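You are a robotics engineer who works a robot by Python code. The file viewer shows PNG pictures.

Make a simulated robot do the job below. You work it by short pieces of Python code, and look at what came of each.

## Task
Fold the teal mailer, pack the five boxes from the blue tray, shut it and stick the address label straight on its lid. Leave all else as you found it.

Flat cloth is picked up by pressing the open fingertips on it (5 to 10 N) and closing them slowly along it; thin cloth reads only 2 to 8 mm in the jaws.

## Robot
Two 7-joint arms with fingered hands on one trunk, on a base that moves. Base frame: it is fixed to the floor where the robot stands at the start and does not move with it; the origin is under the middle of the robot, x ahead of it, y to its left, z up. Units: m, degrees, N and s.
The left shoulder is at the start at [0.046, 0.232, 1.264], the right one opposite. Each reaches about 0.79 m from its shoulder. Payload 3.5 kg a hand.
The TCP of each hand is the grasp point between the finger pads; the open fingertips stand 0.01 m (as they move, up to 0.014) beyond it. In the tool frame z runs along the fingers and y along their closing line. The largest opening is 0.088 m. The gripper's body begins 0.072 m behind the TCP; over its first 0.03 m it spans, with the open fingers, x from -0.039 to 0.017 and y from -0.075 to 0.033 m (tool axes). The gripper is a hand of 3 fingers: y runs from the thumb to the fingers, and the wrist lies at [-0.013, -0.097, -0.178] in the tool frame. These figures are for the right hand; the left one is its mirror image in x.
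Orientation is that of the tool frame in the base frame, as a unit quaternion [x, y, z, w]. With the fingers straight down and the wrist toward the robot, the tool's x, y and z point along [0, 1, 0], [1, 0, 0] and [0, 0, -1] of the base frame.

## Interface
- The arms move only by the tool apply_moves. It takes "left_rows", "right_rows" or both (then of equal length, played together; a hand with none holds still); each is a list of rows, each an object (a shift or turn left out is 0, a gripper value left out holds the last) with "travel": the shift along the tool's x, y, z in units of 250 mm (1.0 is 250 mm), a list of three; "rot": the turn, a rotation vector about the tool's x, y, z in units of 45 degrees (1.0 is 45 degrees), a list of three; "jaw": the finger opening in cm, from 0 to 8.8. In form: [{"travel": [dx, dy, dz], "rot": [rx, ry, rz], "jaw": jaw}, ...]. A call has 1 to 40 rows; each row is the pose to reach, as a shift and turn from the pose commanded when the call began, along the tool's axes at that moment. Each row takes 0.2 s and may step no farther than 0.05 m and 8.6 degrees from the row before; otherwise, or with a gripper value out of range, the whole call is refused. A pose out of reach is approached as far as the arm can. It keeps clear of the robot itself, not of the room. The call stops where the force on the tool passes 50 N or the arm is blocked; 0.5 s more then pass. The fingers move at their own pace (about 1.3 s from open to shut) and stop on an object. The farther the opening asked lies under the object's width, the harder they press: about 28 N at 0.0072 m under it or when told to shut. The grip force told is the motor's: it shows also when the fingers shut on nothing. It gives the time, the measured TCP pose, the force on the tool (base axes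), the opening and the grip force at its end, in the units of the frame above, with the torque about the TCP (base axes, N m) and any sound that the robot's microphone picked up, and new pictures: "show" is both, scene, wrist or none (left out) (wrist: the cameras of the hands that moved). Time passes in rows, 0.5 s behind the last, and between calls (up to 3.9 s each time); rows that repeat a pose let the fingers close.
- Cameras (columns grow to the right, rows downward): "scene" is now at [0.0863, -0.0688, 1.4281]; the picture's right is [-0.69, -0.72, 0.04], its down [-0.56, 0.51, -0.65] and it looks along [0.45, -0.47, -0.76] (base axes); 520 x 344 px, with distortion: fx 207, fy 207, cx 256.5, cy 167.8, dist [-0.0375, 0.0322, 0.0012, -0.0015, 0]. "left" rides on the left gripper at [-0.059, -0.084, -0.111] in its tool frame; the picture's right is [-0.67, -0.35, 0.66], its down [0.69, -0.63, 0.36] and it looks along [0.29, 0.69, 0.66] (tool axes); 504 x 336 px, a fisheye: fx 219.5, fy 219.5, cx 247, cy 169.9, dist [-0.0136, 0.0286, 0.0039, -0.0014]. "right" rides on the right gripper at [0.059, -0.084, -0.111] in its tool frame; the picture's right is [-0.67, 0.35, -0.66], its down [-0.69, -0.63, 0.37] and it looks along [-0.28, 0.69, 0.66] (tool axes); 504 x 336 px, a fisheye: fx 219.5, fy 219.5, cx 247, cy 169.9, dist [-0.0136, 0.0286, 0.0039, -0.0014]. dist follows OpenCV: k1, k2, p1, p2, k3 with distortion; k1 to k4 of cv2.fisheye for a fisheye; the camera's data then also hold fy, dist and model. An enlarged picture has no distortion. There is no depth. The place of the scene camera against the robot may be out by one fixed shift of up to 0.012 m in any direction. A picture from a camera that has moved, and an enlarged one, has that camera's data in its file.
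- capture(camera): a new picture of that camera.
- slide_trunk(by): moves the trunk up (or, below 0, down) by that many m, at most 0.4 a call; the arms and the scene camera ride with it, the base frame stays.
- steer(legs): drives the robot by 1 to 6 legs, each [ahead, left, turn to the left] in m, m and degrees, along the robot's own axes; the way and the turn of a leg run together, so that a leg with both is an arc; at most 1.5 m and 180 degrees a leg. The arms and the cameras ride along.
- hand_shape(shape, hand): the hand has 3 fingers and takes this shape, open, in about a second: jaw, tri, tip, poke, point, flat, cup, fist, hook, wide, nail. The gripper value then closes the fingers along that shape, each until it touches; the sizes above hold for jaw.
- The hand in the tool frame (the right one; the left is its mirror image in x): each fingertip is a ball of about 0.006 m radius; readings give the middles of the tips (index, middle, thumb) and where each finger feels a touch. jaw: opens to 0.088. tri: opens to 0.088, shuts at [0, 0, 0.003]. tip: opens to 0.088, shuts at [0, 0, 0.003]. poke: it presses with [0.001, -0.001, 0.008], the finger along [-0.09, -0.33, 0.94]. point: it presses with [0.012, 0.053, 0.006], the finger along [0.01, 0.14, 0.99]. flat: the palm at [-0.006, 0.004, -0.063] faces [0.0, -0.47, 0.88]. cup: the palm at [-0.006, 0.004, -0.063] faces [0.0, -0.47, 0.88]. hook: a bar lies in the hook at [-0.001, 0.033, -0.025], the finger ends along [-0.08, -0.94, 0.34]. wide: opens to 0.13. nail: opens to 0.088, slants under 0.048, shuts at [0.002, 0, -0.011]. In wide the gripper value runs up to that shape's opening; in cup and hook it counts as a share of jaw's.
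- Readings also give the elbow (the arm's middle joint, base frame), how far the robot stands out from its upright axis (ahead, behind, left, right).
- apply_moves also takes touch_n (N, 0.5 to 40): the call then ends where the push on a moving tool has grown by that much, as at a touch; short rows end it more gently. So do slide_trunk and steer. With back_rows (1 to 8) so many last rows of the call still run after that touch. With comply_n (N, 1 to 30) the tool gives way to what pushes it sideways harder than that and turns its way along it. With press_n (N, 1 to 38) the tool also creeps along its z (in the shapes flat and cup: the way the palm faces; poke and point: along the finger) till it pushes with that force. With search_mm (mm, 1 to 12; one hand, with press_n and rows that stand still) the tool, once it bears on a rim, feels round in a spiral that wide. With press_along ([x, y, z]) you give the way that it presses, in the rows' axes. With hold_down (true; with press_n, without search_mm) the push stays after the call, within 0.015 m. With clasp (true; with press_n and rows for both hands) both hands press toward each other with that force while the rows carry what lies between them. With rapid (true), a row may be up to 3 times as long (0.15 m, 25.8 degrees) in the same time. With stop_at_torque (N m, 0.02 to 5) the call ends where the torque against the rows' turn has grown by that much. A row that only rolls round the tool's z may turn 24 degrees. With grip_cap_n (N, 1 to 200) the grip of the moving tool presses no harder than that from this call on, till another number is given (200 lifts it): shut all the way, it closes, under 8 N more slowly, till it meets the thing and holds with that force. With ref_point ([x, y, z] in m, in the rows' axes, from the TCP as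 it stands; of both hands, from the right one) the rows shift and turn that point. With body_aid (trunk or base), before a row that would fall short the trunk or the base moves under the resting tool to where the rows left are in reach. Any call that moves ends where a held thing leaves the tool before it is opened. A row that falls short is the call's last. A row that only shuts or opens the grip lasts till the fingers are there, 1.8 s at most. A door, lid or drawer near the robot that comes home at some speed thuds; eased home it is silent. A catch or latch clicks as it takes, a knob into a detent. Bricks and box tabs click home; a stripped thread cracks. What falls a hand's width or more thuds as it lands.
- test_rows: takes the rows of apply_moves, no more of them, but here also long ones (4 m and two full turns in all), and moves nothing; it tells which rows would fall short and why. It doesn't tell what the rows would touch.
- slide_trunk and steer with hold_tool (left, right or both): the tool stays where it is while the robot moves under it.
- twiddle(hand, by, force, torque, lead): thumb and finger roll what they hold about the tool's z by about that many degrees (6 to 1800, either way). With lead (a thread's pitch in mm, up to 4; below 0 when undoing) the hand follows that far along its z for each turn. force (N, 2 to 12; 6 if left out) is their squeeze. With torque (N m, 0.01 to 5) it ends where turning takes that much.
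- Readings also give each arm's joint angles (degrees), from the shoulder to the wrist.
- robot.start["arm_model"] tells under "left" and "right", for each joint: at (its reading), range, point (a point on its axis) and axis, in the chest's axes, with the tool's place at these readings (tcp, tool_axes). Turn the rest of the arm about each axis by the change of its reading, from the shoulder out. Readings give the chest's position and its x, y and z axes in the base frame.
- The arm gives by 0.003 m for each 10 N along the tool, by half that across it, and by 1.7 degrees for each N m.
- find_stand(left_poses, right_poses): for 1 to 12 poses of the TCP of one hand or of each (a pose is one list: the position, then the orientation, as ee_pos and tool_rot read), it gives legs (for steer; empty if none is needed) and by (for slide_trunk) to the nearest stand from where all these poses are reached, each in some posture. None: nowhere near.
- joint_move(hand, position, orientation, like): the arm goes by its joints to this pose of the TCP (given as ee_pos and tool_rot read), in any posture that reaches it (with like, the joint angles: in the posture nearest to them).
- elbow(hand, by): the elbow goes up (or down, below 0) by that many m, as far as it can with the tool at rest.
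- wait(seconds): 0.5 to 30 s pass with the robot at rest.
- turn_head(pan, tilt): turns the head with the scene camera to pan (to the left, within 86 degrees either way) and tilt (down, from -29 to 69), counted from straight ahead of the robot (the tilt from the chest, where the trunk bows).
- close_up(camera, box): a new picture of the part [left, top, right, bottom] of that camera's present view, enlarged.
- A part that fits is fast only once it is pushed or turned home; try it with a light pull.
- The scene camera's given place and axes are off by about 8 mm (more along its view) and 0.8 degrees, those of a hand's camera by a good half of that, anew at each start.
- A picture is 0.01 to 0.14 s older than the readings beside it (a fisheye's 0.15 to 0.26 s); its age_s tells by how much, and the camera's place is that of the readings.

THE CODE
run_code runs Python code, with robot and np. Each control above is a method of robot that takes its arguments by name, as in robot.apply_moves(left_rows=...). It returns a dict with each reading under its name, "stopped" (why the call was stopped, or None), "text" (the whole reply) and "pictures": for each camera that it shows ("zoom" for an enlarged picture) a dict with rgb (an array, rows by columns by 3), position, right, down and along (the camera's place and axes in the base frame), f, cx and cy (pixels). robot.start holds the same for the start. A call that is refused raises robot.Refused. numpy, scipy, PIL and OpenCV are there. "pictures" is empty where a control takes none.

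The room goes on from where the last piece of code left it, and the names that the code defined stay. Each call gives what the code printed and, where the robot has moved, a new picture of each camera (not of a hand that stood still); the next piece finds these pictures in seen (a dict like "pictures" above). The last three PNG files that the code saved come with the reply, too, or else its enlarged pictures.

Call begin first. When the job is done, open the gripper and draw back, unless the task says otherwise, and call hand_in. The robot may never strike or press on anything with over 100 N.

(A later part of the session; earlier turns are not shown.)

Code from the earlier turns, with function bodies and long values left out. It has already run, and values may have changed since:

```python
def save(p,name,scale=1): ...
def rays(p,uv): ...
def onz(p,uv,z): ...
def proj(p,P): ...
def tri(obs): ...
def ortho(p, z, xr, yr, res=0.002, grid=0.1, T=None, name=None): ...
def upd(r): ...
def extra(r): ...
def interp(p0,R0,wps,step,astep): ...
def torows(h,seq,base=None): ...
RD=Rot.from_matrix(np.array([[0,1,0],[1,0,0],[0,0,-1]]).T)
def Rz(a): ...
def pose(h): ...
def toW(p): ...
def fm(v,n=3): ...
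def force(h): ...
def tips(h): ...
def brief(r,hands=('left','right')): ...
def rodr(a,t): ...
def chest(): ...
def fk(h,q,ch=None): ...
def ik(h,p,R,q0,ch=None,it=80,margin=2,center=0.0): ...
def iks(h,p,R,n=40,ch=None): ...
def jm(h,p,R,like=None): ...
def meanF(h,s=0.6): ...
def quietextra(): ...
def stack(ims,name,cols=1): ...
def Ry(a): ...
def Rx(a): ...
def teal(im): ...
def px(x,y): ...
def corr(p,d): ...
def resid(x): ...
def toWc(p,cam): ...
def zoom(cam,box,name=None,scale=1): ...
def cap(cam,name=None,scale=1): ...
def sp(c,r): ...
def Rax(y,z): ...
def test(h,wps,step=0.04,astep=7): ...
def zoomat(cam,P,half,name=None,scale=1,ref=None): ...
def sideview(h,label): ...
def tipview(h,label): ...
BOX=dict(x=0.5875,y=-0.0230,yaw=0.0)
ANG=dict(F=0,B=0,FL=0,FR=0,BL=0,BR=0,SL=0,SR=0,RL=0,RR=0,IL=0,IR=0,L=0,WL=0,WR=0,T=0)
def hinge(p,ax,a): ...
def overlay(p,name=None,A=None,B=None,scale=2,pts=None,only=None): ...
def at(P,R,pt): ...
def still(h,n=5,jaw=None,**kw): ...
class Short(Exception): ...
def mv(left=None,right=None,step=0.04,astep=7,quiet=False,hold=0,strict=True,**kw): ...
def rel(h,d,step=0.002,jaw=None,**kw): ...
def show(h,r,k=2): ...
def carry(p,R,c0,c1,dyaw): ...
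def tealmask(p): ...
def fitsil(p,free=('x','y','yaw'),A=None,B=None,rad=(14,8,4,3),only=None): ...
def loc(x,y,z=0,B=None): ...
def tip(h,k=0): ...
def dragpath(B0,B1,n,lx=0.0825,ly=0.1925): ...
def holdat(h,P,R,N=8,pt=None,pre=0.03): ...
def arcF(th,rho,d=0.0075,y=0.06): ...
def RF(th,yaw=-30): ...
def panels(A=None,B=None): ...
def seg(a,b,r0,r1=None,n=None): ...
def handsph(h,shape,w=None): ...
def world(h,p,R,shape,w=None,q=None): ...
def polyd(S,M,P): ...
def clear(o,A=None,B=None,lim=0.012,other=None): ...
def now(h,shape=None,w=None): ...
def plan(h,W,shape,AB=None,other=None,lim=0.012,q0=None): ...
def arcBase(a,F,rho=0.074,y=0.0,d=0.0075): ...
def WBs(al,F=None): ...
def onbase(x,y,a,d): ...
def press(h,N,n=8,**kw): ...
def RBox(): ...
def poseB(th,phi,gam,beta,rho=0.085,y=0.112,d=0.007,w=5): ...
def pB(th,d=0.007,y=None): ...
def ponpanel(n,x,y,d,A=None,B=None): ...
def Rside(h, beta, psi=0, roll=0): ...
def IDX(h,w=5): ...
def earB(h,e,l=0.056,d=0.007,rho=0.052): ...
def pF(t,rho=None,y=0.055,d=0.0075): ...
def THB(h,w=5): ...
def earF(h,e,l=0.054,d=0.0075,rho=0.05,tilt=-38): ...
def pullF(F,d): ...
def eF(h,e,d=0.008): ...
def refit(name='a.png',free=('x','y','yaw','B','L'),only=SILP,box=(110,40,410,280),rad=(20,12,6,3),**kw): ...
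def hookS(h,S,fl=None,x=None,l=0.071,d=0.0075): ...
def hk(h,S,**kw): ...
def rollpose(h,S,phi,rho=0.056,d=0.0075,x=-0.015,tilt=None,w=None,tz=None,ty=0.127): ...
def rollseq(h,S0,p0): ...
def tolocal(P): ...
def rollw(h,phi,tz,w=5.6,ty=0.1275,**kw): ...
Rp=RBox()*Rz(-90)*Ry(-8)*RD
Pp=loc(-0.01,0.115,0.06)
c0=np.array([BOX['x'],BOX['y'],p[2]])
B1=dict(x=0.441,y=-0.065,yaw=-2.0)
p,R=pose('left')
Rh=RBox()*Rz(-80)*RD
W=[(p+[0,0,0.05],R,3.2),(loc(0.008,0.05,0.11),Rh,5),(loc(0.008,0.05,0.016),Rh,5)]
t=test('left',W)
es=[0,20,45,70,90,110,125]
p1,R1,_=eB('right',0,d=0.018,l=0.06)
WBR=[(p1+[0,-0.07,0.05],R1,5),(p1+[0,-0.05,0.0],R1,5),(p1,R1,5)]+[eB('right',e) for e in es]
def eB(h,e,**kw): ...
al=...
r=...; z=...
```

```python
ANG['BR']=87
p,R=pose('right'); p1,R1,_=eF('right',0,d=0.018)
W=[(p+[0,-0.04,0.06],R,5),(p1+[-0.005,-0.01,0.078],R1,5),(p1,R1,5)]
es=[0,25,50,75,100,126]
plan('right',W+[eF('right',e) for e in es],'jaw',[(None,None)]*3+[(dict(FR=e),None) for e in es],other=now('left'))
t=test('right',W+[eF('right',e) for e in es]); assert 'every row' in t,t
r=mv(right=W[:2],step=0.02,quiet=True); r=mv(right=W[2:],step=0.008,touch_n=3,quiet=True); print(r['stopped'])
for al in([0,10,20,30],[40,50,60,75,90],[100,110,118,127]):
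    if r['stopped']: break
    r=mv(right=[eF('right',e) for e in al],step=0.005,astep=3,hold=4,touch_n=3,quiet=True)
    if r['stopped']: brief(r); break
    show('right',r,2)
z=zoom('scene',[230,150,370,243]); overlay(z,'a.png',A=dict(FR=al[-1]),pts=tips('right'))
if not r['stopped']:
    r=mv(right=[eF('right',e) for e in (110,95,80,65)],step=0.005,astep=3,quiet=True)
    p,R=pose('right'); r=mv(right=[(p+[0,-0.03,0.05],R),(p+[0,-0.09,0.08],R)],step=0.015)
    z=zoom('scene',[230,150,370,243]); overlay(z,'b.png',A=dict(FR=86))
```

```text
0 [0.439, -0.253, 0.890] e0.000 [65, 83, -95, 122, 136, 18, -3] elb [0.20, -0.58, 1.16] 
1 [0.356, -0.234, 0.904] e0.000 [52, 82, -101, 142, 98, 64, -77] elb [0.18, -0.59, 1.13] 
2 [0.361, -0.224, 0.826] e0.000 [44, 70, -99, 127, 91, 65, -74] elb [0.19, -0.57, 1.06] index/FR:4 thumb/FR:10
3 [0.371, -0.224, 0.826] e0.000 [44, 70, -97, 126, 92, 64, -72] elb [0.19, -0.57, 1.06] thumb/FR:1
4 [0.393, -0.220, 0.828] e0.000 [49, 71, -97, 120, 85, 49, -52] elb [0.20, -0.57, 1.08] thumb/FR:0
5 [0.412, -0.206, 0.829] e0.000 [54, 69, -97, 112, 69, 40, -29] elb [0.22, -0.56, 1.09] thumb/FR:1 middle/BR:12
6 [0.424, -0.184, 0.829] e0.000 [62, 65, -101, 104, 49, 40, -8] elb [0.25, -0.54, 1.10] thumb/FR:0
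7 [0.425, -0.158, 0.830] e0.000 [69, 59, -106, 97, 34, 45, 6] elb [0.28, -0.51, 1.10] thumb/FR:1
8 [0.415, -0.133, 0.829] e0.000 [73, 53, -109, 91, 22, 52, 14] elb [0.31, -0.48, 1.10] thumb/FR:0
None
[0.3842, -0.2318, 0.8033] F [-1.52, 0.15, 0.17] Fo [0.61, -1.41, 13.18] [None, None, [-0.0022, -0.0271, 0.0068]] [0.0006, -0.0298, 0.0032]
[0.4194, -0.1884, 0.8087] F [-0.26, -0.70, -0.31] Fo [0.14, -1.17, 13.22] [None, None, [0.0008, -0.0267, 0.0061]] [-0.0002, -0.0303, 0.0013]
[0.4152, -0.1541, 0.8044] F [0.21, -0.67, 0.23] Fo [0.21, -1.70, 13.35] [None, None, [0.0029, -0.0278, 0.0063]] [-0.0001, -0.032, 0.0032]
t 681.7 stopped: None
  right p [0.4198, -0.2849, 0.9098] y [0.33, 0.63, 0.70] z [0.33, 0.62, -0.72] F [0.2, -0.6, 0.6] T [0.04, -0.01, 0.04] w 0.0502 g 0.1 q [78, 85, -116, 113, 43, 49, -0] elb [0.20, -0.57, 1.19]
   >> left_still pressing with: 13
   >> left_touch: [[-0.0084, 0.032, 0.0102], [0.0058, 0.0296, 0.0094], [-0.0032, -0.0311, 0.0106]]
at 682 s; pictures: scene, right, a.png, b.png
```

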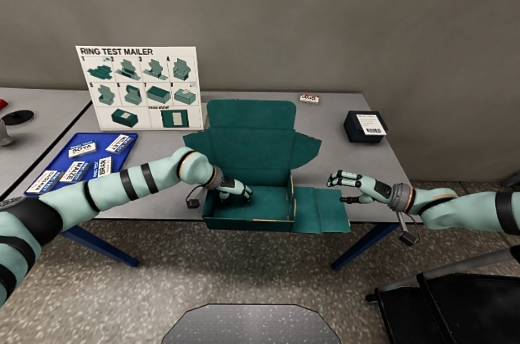

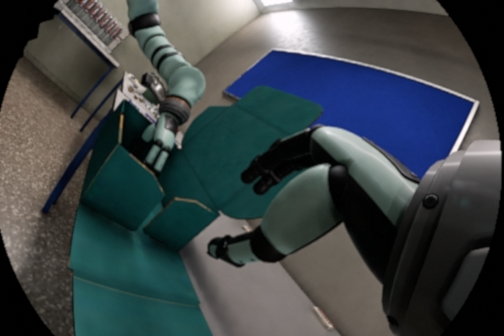

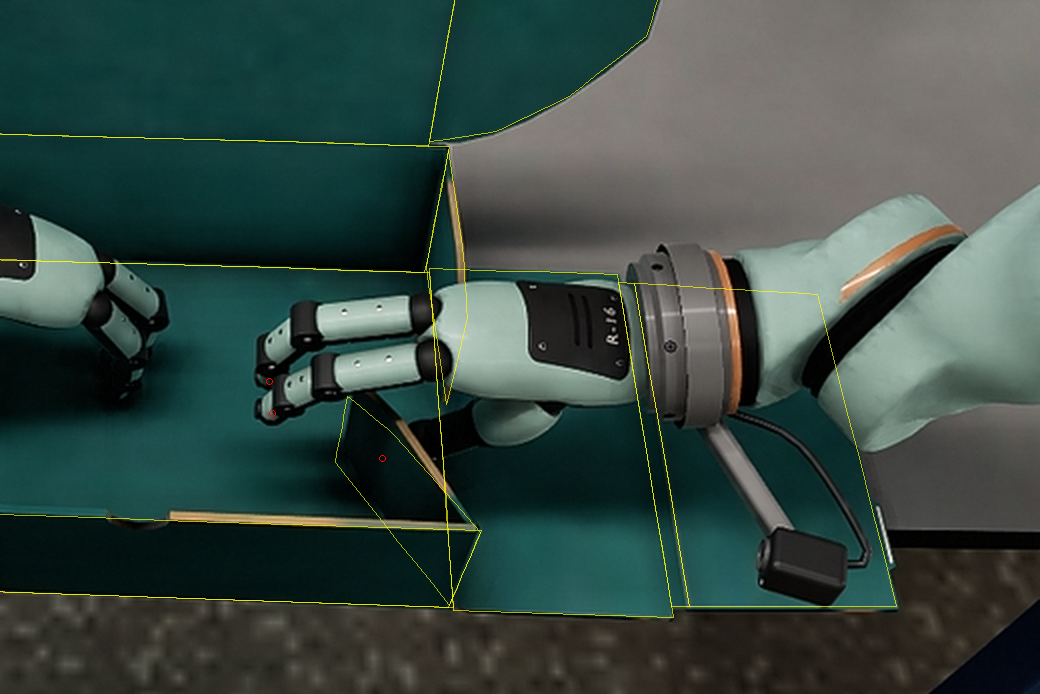

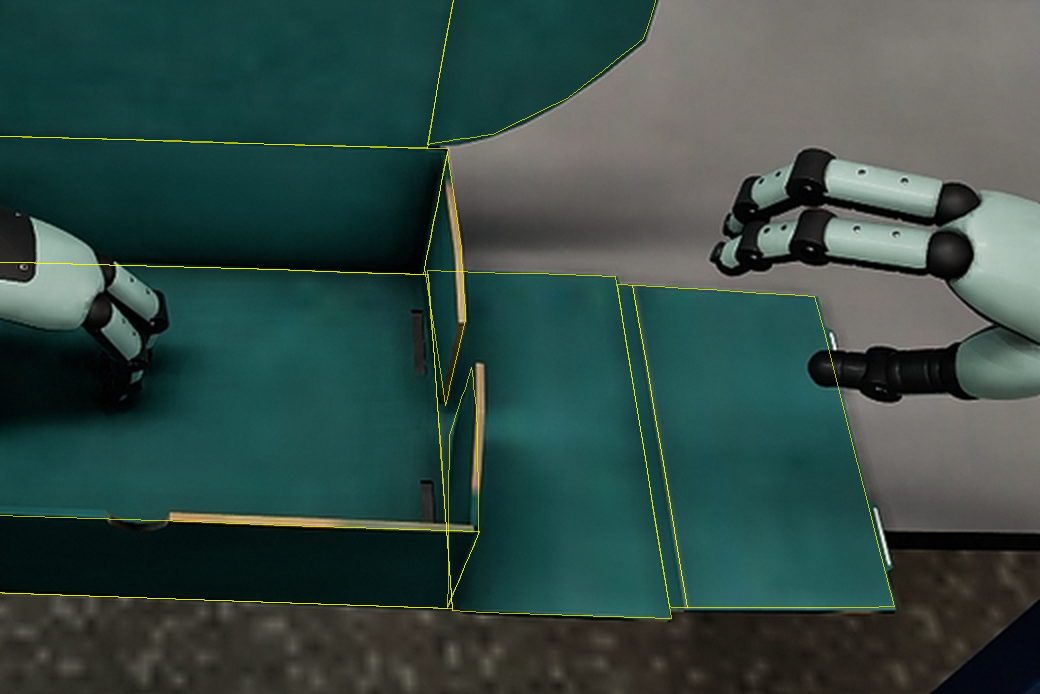

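```python
ANG['FR']=84
refit(None,only=('SR','IR','L','T','WR'),rad=(8,5,3))
r=upd(robot.hand_shape(shape='nail',hand='right'))
(p,R,_),A=hk('right',0,d=0.012)
out=RBox().apply([-0.018,-0.018,0])
W=[(p+out+[0,0,0.07],R,4.5),(p+out,R,4.5),(p,R,4.5)]
Ss=[3,10,20,35,55,75,88]
plan('right',W+[hk('right',S)[0] for S in Ss]+[hk('right',90,fl=35,l=0.066)[0]],'nail',[(None,None)]*3+[(hk('right',S)[1],None) for S in Ss]+[(hk('right',90,fl=35)[1],None)],other=now('left'))
t=test('right',W); assert 'every row' in t,t
r=mv(right=W[:1],step=0.025,hold=2,quiet=True); r=mv(right=W[1:2],step=0.01,quiet=True); r=mv(right=W[2:],step=0.005,touch_n=3)
for al in([1,3,6,10],[15,20,27,35]):
    if r['stopped']: break
    r=mv(right=[hk('right',S)[0] for S in al],step=0.005,astep=3,hold=4,touch_n=4,quiet=True)
    if r['stopped']: brief(r); break
    show('right',r,2)
z=zoom('scene',[220,130,420,263]); overlay(z,'a.png',A=hk('right',al[-1])[1],pts=tips('right'))
```

```text
fit {'x': 0.4423, 'y': -0.0643, 'yaw': -1.1689, 'B': 85.8127, 'L': -0.3282} n 144 med 0.48
0 [0.380, -0.343, 0.847] e0.000 [59, 91, -108, 120, 68, 43, -24] elb [0.15, -0.60, 1.18] 
1 [0.380, -0.343, 0.777] e0.000 [49, 80, -105, 108, 64, 49, -27] elb [0.17, -0.59, 1.12] thumb/IR:11 middle/IR:12
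2 [0.398, -0.325, 0.777] e0.000 [50, 78, -102, 107, 68, 45, -27] elb [0.18, -0.58, 1.11] thumb/IR:3 middle/IR:11
3 [0.398, -0.325, 0.793] e0.000 [50, 81, -100, 111, 70, 41, -27] elb [0.17, -0.59, 1.12] thumb/IR:-0
4 [0.399, -0.319, 0.821] e0.000 [54, 85, -99, 115, 69, 34, -21] elb [0.17, -0.59, 1.14] thumb/IR:0
5 [0.406, -0.301, 0.856] e0.000 [62, 87, -99, 118, 60, 24, -5] elb [0.18, -0.59, 1.17] thumb/IR:0
6 [0.417, -0.266, 0.896] e0.000 [81, 85, -110, 119, 38, 19, 24] elb [0.20, -0.57, 1.20] thumb/IR:0
7 [0.417, -0.219, 0.926] e0.000 [98, 78, -120, 119, 25, 20, 41] elb [0.24, -0.54, 1.24] thumb/IR:0
8 [0.418, -0.165, 0.939] e0.000 [100, 71, -115, 121, 31, 8, 48] elb [0.27, -0.52, 1.24] thumb/IR:-0
9 [0.419, -0.129, 0.938] e0.000 [98, 66, -110, 121, 35, 1, 50] elb [0.29, -0.50, 1.23] thumb/IR:-0
10 [0.420, -0.088, 0.900] e0.000 [87, 57, -101, 116, 35, -8, 50] elb [0.32, -0.48, 1.18] thumb/IR:-0
t 688.1 stopped: None
  right p [0.3977, -0.3266, 0.7772] y [0.59, 0.57, 0.57] z [0.41, 0.40, -0.82] F [-0.6, 0.2, 0.3] T [0.03, -0.01, 0.01] w 0.0446 g 0.0 q [59, 77, -114, 108, 71, 51, -31] elb [0.20, -0.58, 1.12]
   >> left_still pressing with: 13
   >> left_touch: [[-0.0079, 0.0318, 0.0103], [0.0064, 0.0299, 0.0096], [-0.0039, -0.0321, 0.0096]]
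[0.3793, -0.3407, 0.8139] F [-0.14, 0.00, -0.59] Fo [-0.22, -1.06, 13.01] [None, None, [0.0019, -0.025, -0.0143]] [0.0002, -0.0294, -0.0109]
[0.4026, -0.2935, 0.8947] F [-0.64, -0.45, -0.43] Fo [-0.11, -0.66, 13.03] [None, None, [0.0031, -0.0225, -0.0114]] [0.0011, -0.0296, -0.0118]
at 697 s; pictures: scene, right, a.png
```

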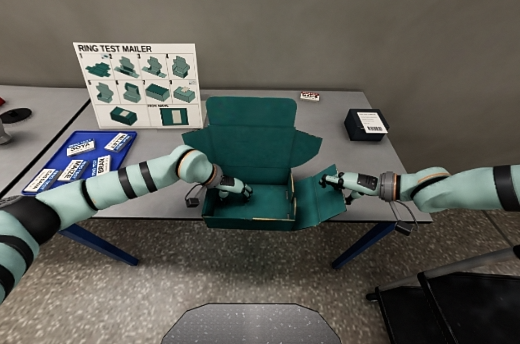

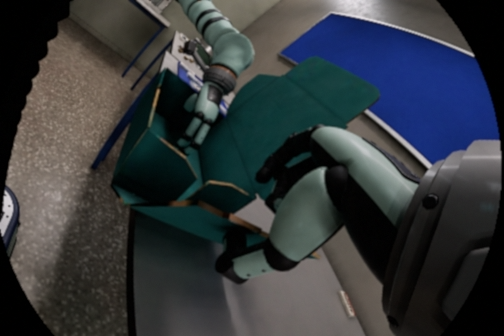

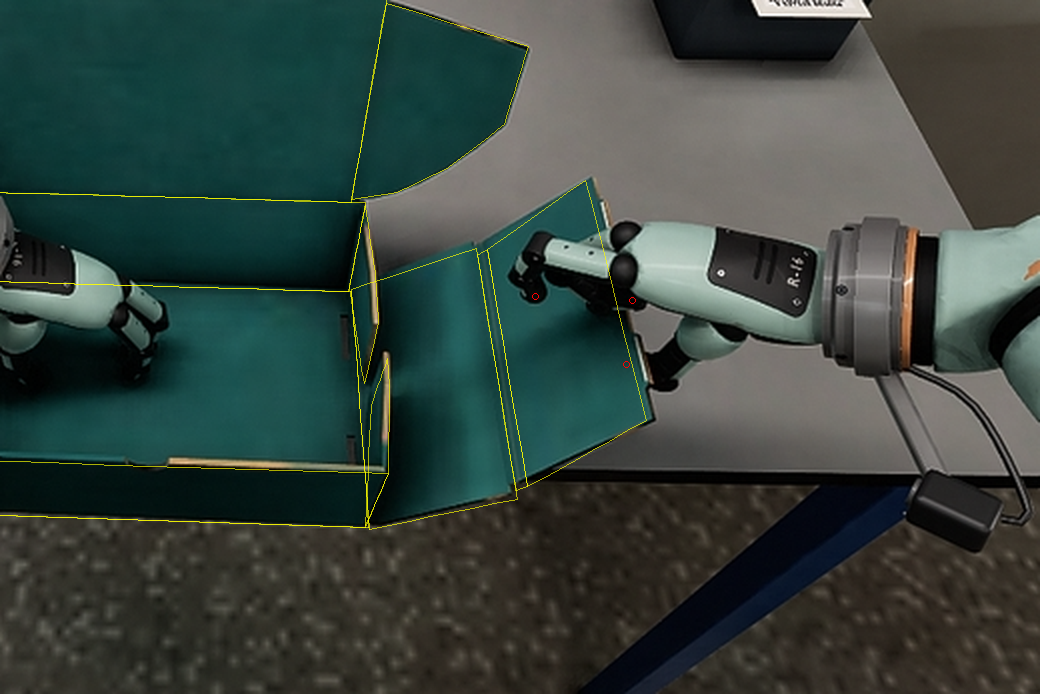

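```python
for al in([45,55,65,75],[82,88]):
    r=mv(right=[hk('right',S,l=0.068)[0] for S in al],step=0.005,astep=3,hold=4,touch_n=4,quiet=True)
    if r['stopped']: brief(r); break
    show('right',r,2)
assert not r['stopped']
r=mv(right=[hk('right',90,fl=f,l=0.066)[0] for f in(20,25,30,35)],step=0.005,astep=3,hold=4,touch_n=4,quiet=True); show('right',r,2)
z=zoom('scene',[190,120,390,253]); overlay(z,'b.png',A=hk('right',90,fl=35)[1],pts=tips('right'))
r=mv(right=[hk('right',S,fl=f,l=0.068)[0] for S,f in[(90,28),(85,22),(75,17),(65,14),(56,11),(49,11)]],step=0.006,astep=4,hold=2,quiet=True); show('right',r,2)
p,R=pose('right')
r=mv(right=[(p+[0,-0.008,0.012],R),(p+[0,-0.025,0.035],R),(p+[0,-0.09,0.04],R)],step=0.01,quiet=True)
z=zoom('scene',[190,100,410,247]); a,b=fitsil(z,free=('SR','RR'),A=dict(SR=52,RR=20,IR=0),only=('SR','IR'),rad=(20,12,6,3)); overlay(z,'a.png',A=a)
```

```text
[0.4094, -0.1957, 0.9355] F [0.68, -0.69, 0.27] Fo [-0.14, -0.95, 13.42] [None, None, [0.0053, -0.0264, -0.0054]] [-0.0002, -0.0294, -0.0108]
[0.4112, -0.1620, 0.9363] F [-0.33, -0.99, 0.01] Fo [0.05, -1.22, 13.21] [None, None, [0.0058, -0.0257, -0.0048]] [-0.0002, -0.0294, -0.0108]
[0.4109, -0.1186, 0.9009] F [-0.21, -1.17, 0.84] Fo [-0.12, -1.36, 12.99] [None, None, [-0.0029, -0.025, -0.0043]] [-0.0002, -0.0294, -0.0108]
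[0.4065, -0.2679, 0.9113] F [-0.26, -0.57, 0.33] Fo [0.20, -0.81, 13.26] None [-0.0002, -0.0294, -0.0108]
fit {'SR': 60.132, 'RR': 27.0723} n 67 med 0.52
at 719 s; pictures: scene, right, b.png, a.png
```

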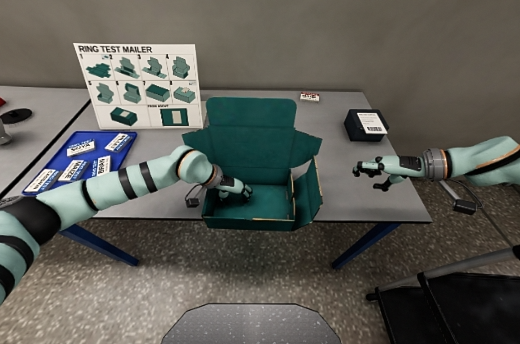

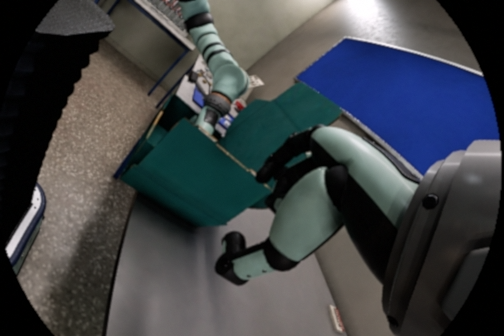

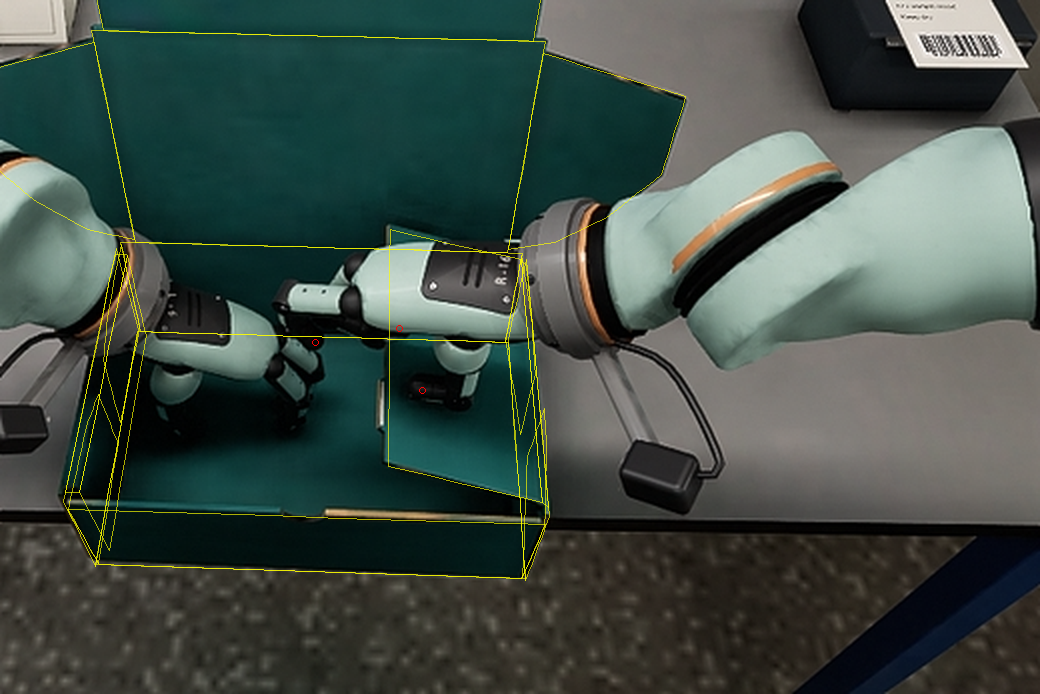

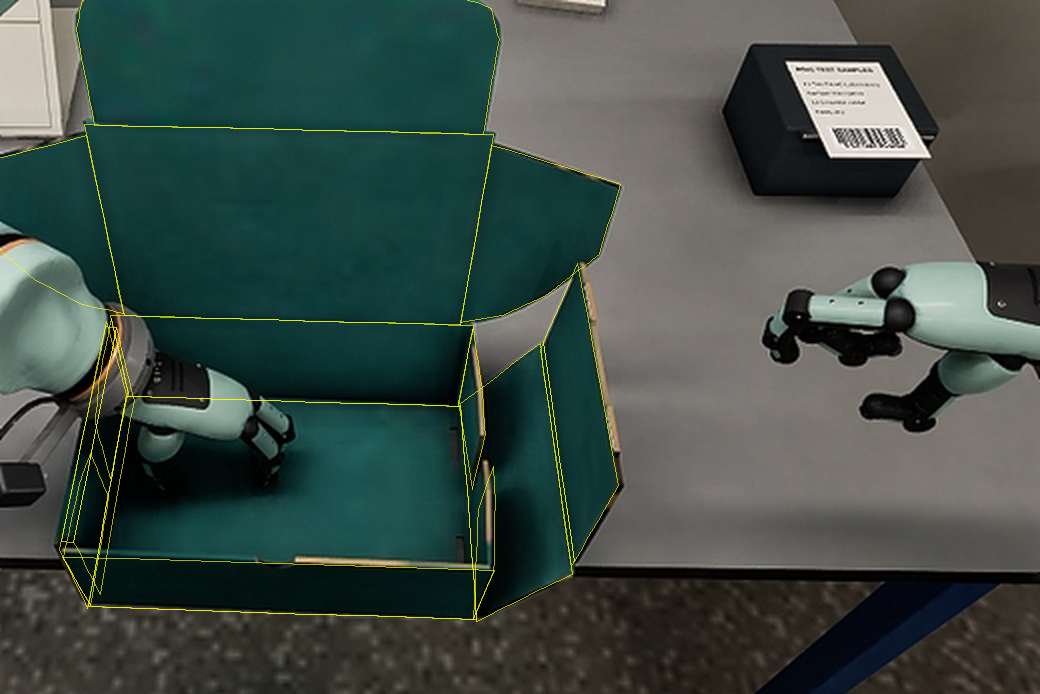

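```python
ANG.update(SR=60,RR=13.5,IR=13.5)
r=upd(robot.hand_shape(shape='jaw',hand='right'))
h='right'
seqA=[rollpose(h,60,27,rho=0.052,d=0.022,tilt=-42,w=5.6)]+[rollpose(h,S,ph,rho=0.052,tilt=t,w=5.6) for S,ph,t in[(60,27,-42),(70,38,-38),(82,44,-34),(90,50,-31),(90,65,-28),(90,80,-24)]]
seqB=[rollw(h,phi,tz)[:2] for phi,tz in[(94,0.070),(104,0.064),(114,0.057),(123,0.050),(131,0.043)]]
al=seqA+seqB
plan(h,[w for w,A in al],'jaw',[({**A,'FR':90,'BR':90},None) for w,A in al],other=now('left'),lim=0.006)
t=test(h,[w for w,A in al]); assert 'every row' in t,t
p,R,w=seqA[0][0]
r=mv(right=[(p+[0,-0.02,0.01],R,w),seqA[0][0]],step=0.015,hold=3,quiet=True)
for part in(al[1:4],al[4:7],al[7:9],al[9:]):
    r=mv(right=[w[:2] for w,A in part],step=0.005,astep=3,hold=2,touch_n=6,quiet=True)
    print(r['stopped'],r['right_width'],r['right_gripper_force'],fm(force(h),1),r.get('right_touch'),tolocal(tips(h)).round(3).tolist())
    if r['stopped']: break
A=part[-1][1]
z=zoom('scene',[210,130,370,237]); overlay(z,'a.png',A=A,pts=tips(h))
overlay(cap('left'),'b.png',A=A)
```

```text
0 [0.421, -0.278, 0.891] e0.000 [77, 75, -109, 92, 1, 70, 23] elb [0.25, -0.55, 1.16] 
1 [0.421, -0.263, 0.891] e0.000 [76, 74, -107, 94, 1, 66, 25] elb [0.25, -0.55, 1.16] middle/IR:-1 index/IR:2
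2 [0.422, -0.230, 0.900] e0.000 [80, 73, -107, 100, 3, 55, 32] elb [0.26, -0.54, 1.17] middle/IR:1 index/IR:2
3 [0.423, -0.197, 0.901] e0.000 [83, 70, -106, 103, 4, 44, 39] elb [0.27, -0.53, 1.17] middle/IR:1 index/IR:2
4 [0.423, -0.175, 0.896] e0.000 [84, 67, -107, 105, 4, 38, 44] elb [0.28, -0.52, 1.17] middle/IR:1 index/IR:2
5 [0.423, -0.166, 0.886] e0.000 [86, 65, -108, 105, 3, 33, 48] elb [0.29, -0.51, 1.18] middle/IR:0 index/IR:1 thumb/RR:5 thumb/SR:5
6 [0.423, -0.160, 0.876] e0.000 [88, 63, -110, 105, 2, 29, 52] elb [0.30, -0.50, 1.18] thumb/SR:0 middle/IR:0 index/IR:1 thumb/RR:2 thumb/FR:4
7 [0.423, -0.161, 0.865] e0.000 [90, 61, -112, 105, 1, 27, 55] elb [0.31, -0.49, 1.18] middle/IR:0 index/IR:1 thumb/SR:2 thumb/FR:4
8 [0.423, -0.160, 0.857] e0.000 [92, 60, -115, 105, -1, 24, 59] elb [0.31, -0.48, 1.19] middle/IR:0 index/IR:1 thumb/SR:2 thumb/FR:4
9 [0.423, -0.159, 0.849] e0.000 [93, 58, -117, 104, -1, 22, 61] elb [0.32, -0.47, 1.19] middle/IR:0 index/IR:1 thumb/SR:2 thumb/FR:4
10 [0.423, -0.159, 0.840] e0.000 [95, 56, -119, 104, -2, 20, 64] elb [0.32, -0.46, 1.20] middle/IR:0 index/IR:1 thumb/SR:2 thumb/FR:4
11 [0.423, -0.158, 0.831] e0.000 [97, 53, -122, 104, -3, 18, 68] elb [0.33, -0.45, 1.20] middle/IR:0 index/IR:1 thumb/SR:2 thumb/FR:4
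None 0.0589 0.0 [-0.2, 0.0, 0.4] [[0.0081, 0.0371, 0.0101], None, None] [[-0.02, -0.101, 0.139], [-0.007, -0.101, 0.14], [-0.017, -0.159, 0.101]]
None 0.0572 0.1 [-0.7, 0.2, 1.3] [None, [-0.0079, 0.0355, 0.0101], None] [[-0.022, -0.066, 0.105], [-0.008, -0.066, 0.105], [-0.017, -0.13, 0.076]]
None 0.0567 0.1 [-0.0, 0.1, 1.3] [None, [-0.0091, 0.0344, 0.0096], None] [[-0.023, -0.062, 0.085], [-0.008, -0.061, 0.085], [-0.017, -0.128, 0.064]]
None 0.058 0.1 [0.6, 0.3, 1.5] [[0.005, 0.0302, 0.0068], [-0.009, 0.0298, 0.0069], None] [[-0.021, -0.06, 0.051], [-0.007, -0.06, 0.052], [-0.017, -0.13, 0.042]]
at 732 s; pictures: scene, right, a.png, b.png
```

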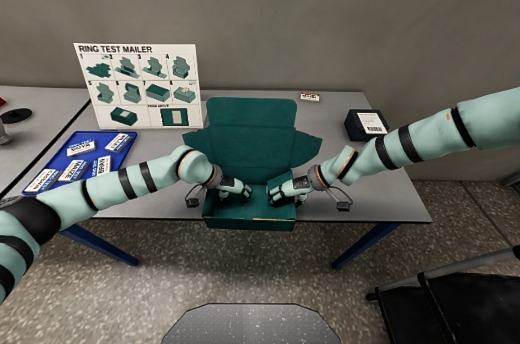

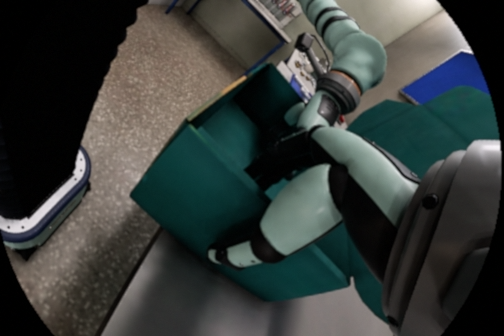

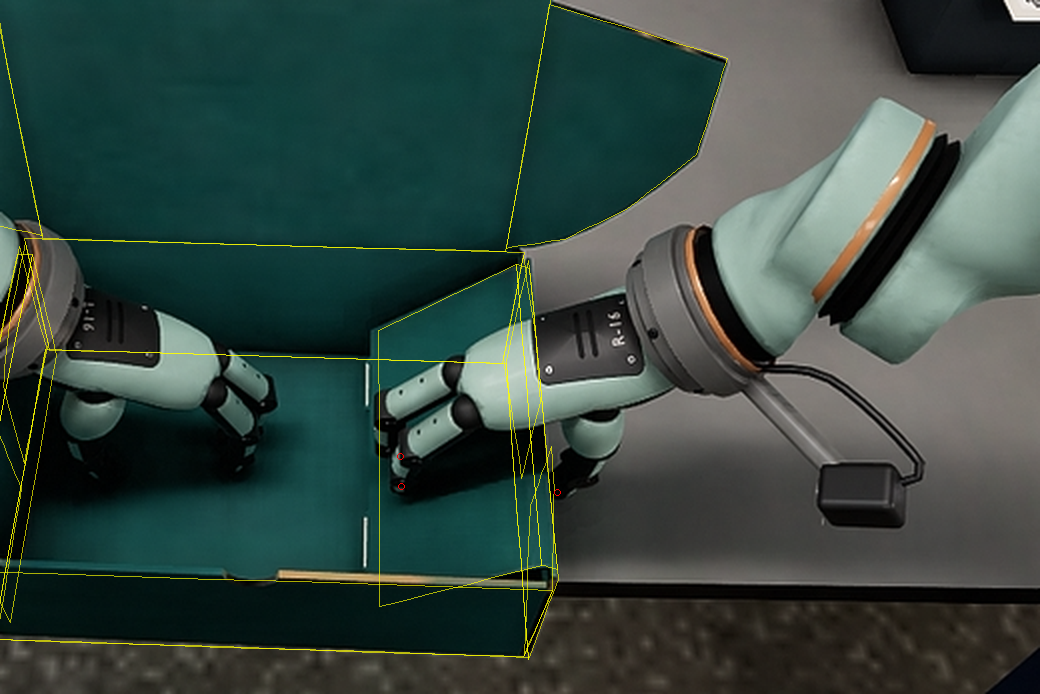

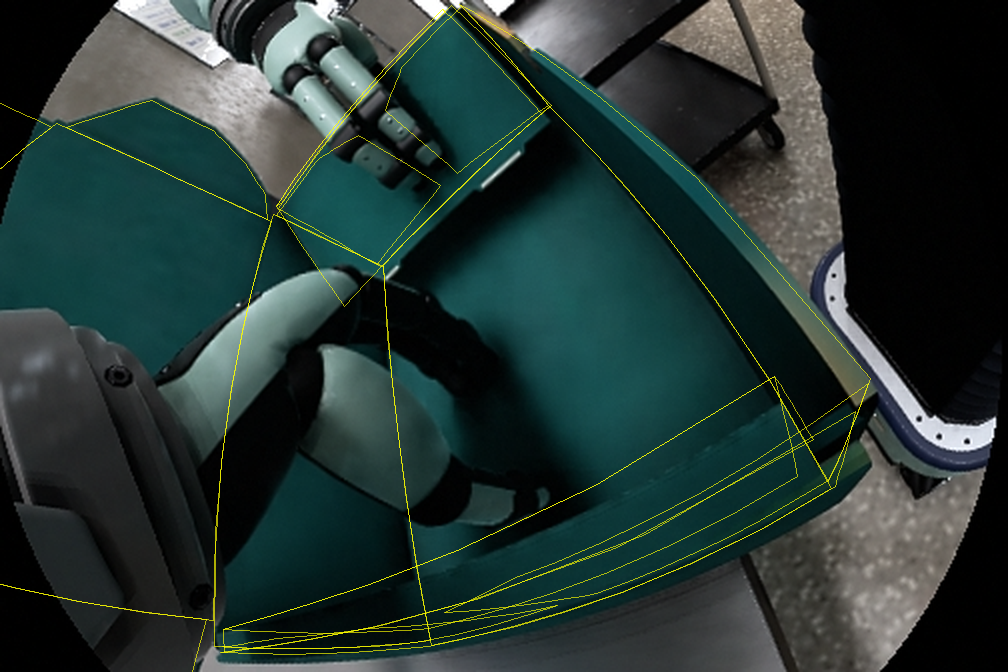

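```python
seq=[rollpose('right',90,phi,rho=0.058,tz=tz,ty=0.1275) for phi,tz in[(139,0.038),(148,0.034),(157,0.031),(166,0.029),(174,0.028),(181,0.027)]]
r=mv(right=[s[0] for s in seq],step=0.05,astep=8,hold=3,comply_n=5,grip_cap_n=14)
print(tolocal(tips('right')).round(3).tolist())
r=still('right',10,jaw=0,comply_n=3,grip_cap_n=200)
print(tolocal(tips('right')).round(4).tolist())
c=cap('left'); zoomat('left',loc(0,-0.09,0.02),50,'a.png',2,ref=c)
if r['right_width']<0.014:
    r=still('right',5,jaw=2.6)
    c=cap('left'); zoomat('left',loc(0,-0.09,0.02),50,'b.png',2,ref=c)
```

```text
t 734.6 stopped: None
  right p [0.4222, -0.1754, 0.8129] y [0.02, 1.00, -0.01] z [-0.00, -0.01, -1.00] F [1.1, 7.3, 3.3] T [0.10, 0.02, 0.03] w 0.0281 g 13.7 q [108, 44, -136, 104, 19, 14, 55] elb [0.34, -0.40, 1.23]
   >> left_mean force: [-1.3, -2.27, 12.69]
   >> left_still pressing with: 13
   >> left_touch: [[-0.0093, 0.0339, 0.0102], [0.0073, 0.0299, 0.0096], [-0.0038, -0.0307, 0.0098]]
   >> right_mean force: [3.92, 6.58, 3.86]
   >> right_touch: [[0.005, 0.0181, 0.0042], [-0.009, 0.0183, 0.0039], [-0.0003, -0.0078, 0.0017]]
[[-0.023, -0.091, 0.029], [-0.009, -0.09, 0.03], [-0.019, -0.124, 0.033]]
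t 736.8 stopped: None
  right p [0.4230, -0.1761, 0.8112] y [0.02, 1.00, -0.01] z [-0.00, -0.01, -1.00] F [-0.8, -2.4, 0.0] T [0.03, 0.01, 0.01] w 0.0111 g 28.2 q [108, 44, -136, 104, 19, 14, 56] elb [0.35, -0.40, 1.23]
   >> left_mean force: [-0.53, -0.65, 12.57]
   >> left_still pressing with: 13
   >> left_touch: [[-0.0076, 0.0322, 0.01], [0.006, 0.0291, 0.0097], [-0.0041, -0.0333, 0.0098]]
   >> right_mean force: [0.07, 0.89, 0.21]
   >> right_touch: [[0.0006, 0.0053, 0.0022], [-0.0082, 0.0066, 0.002], [0.0003, -0.004, 0.0001]]
[[-0.019, -0.1042, 0.0286], [-0.0077, -0.1025, 0.0291], [-0.0171, -0.1193, 0.0313]]
t 738.8 stopped: None
  right p [0.4222, -0.1754, 0.8125] y [0.02, 1.00, -0.01] z [-0.00, -0.01, -1.00] F [0.2, 0.1, 0.3] T [-0.01, -0.02, 0.02] w 0.026 g 0.1 q [108, 44, -136, 104, 19, 14, 56] elb [0.35, -0.40, 1.24]
   >> left_mean force: [0.14, -0.77, 12.53]
   >> left_still pressing with: 13
   >> left_touch: [[-0.0078, 0.0333, 0.0095], [0.0071, 0.0296, 0.0107], [-0.0037, -0.0329, 0.0097]]
   >> right_mean force: [-0.5, -0.25, 0.21]
   >> heard: click, click
at 739 s; pictures: scene, right, a.png, b.png
```

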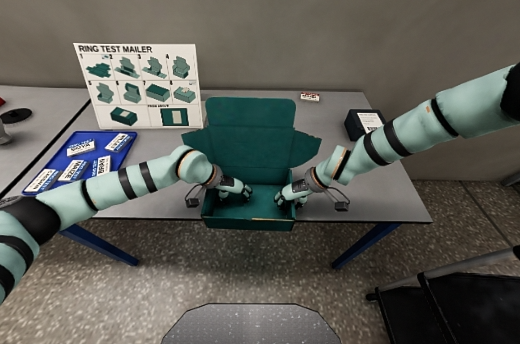

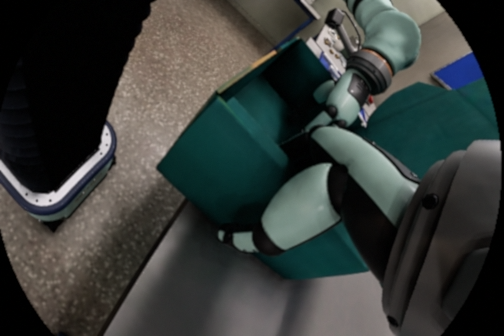

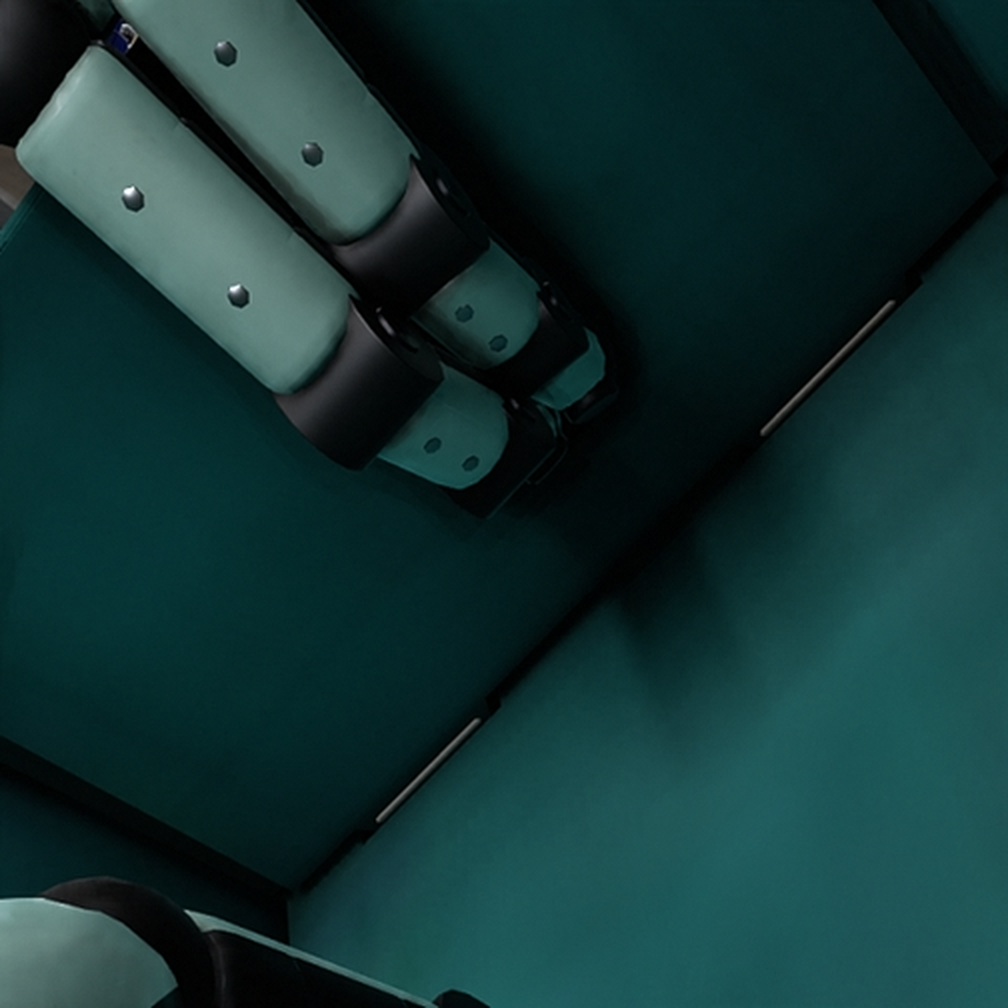

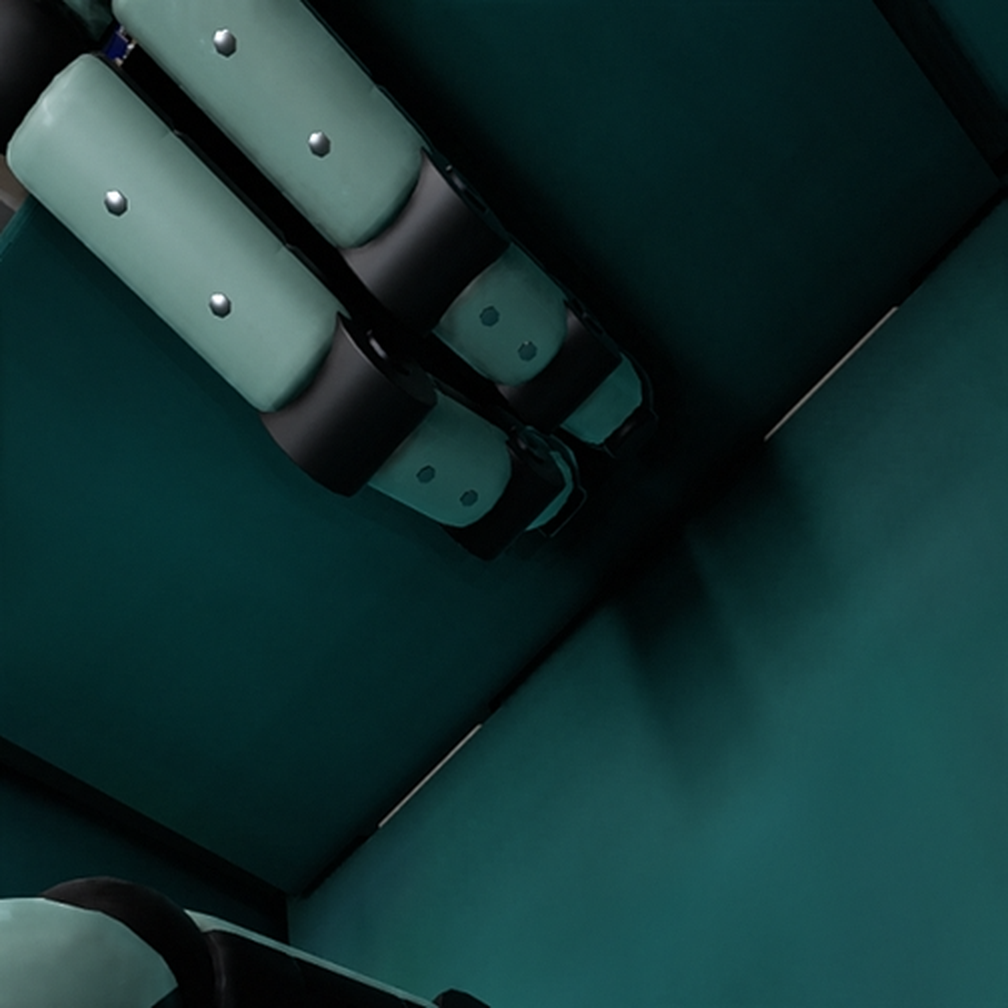

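```python
ANG.update(SR=90,RR=90,IR=90,FR=90,BR=90,F=89)
p,R=pose('left')
W=[(p+[0,0,0.10],R,5),(np.array([0.42,0.22,0.95]),Rz(-40)*RD,5)]
r=mv(left=W,step=0.02,quiet=True)
r=rel('right',[0,0,0.03],step=0.01,quiet=True)
r=still('right',2,jaw=0,grip_cap_n=12)
LP=('L','T','WL','WR')
refit(None,free=('x','y','yaw','B'),only=LP+('F',),rad=(10,6,3))
p,R=pose('right'); c0=np.array([BOX['x'],BOX['y'],p[2]])
B1=dict(x=0.515,y=-0.06,yaw=0)
W=[carry(p,R,c0,[B1['x'],B1['y'],p[2]],B1['yaw']-BOX['yaw'])]
t=test('right',W); assert 'every row' in t,t
r=mv(right=W,step=0.004,astep=0.7,hold=1,quiet=True)
r=still('right',2,jaw=3.0,grip_cap_n=200)
p,R=pose('right'); r=mv(right=[(p+[0,0,0.05],R),(p+[-0.08,-0.12,0.08],R)],step=0.02,quiet=True)
r=upd(robot.elbow(hand='right',by=-0.15)); brief(r,('right',))
BOX.update(B1); z=refit(free=('x','y','yaw','B'),only=LP+('F',));
z=zoom('scene',[180,140,340,247],'b.png',2)
```

```text
t 746.8 stopped: None
  right p [0.4228, -0.1763, 0.8414] y [0.02, 1.00, -0.01] z [-0.00, -0.01, -1.00] F [-0.2, 0.0, -0.5] T [-0.00, -0.04, 0.01] w 0.0041 g 11.6 q [113, 46, -138, 107, 19, 16, 57] elb [0.34, -0.40, 1.26]
   >> left_mean force: [-0.13, 0.02, 0.02]
   >> right_mean force: [-0.07, 0.01, 0.25]
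   >> right_touch: [[0.0053, 0.0053, 0.0031], [-0.0086, 0.0054, 0.0041], [-0.0002, -0.004, 0.0016]]
fit {'x': 0.4457, 'y': -0.0601, 'yaw': -1.7422, 'B': 86.2666} n 166 med 0.47
t 752.7 stopped: None
  right p [0.4949, -0.1747, 0.8429] y [0.00, 1.00, -0.02] z [-0.01, -0.02, -1.00] F [0.4, -0.5, -0.3] T [0.04, 0.01, 0.00] w 0.0285 g 0.1 q [110, 40, -137, 87, 4, 32, 65] elb [0.36, -0.38, 1.24]
   >> left_mean force: [-0.16, -0.03, -0.05]
   >> right_mean force: [-0.16, -0.08, -0.35]
t 757.2 stopped: None
  right p [0.4150, -0.2976, 0.9223] y [-0.01, 1.00, -0.02] z [-0.00, -0.02, -1.00] F [-0.4, 0.1, -0.3] T [0.01, 0.00, -0.01] w 0.0285 g 0.0 q [90, 87, -91, 116, -67, 56, 104] elb [0.22, -0.57, 1.20]
fit {'x': 0.5126, 'y': -0.0594, 'yaw': 2.636, 'B': 87.0256} n 161 med 0.46
at 757 s; pictures: scene, right, left, a.png, b.png
```

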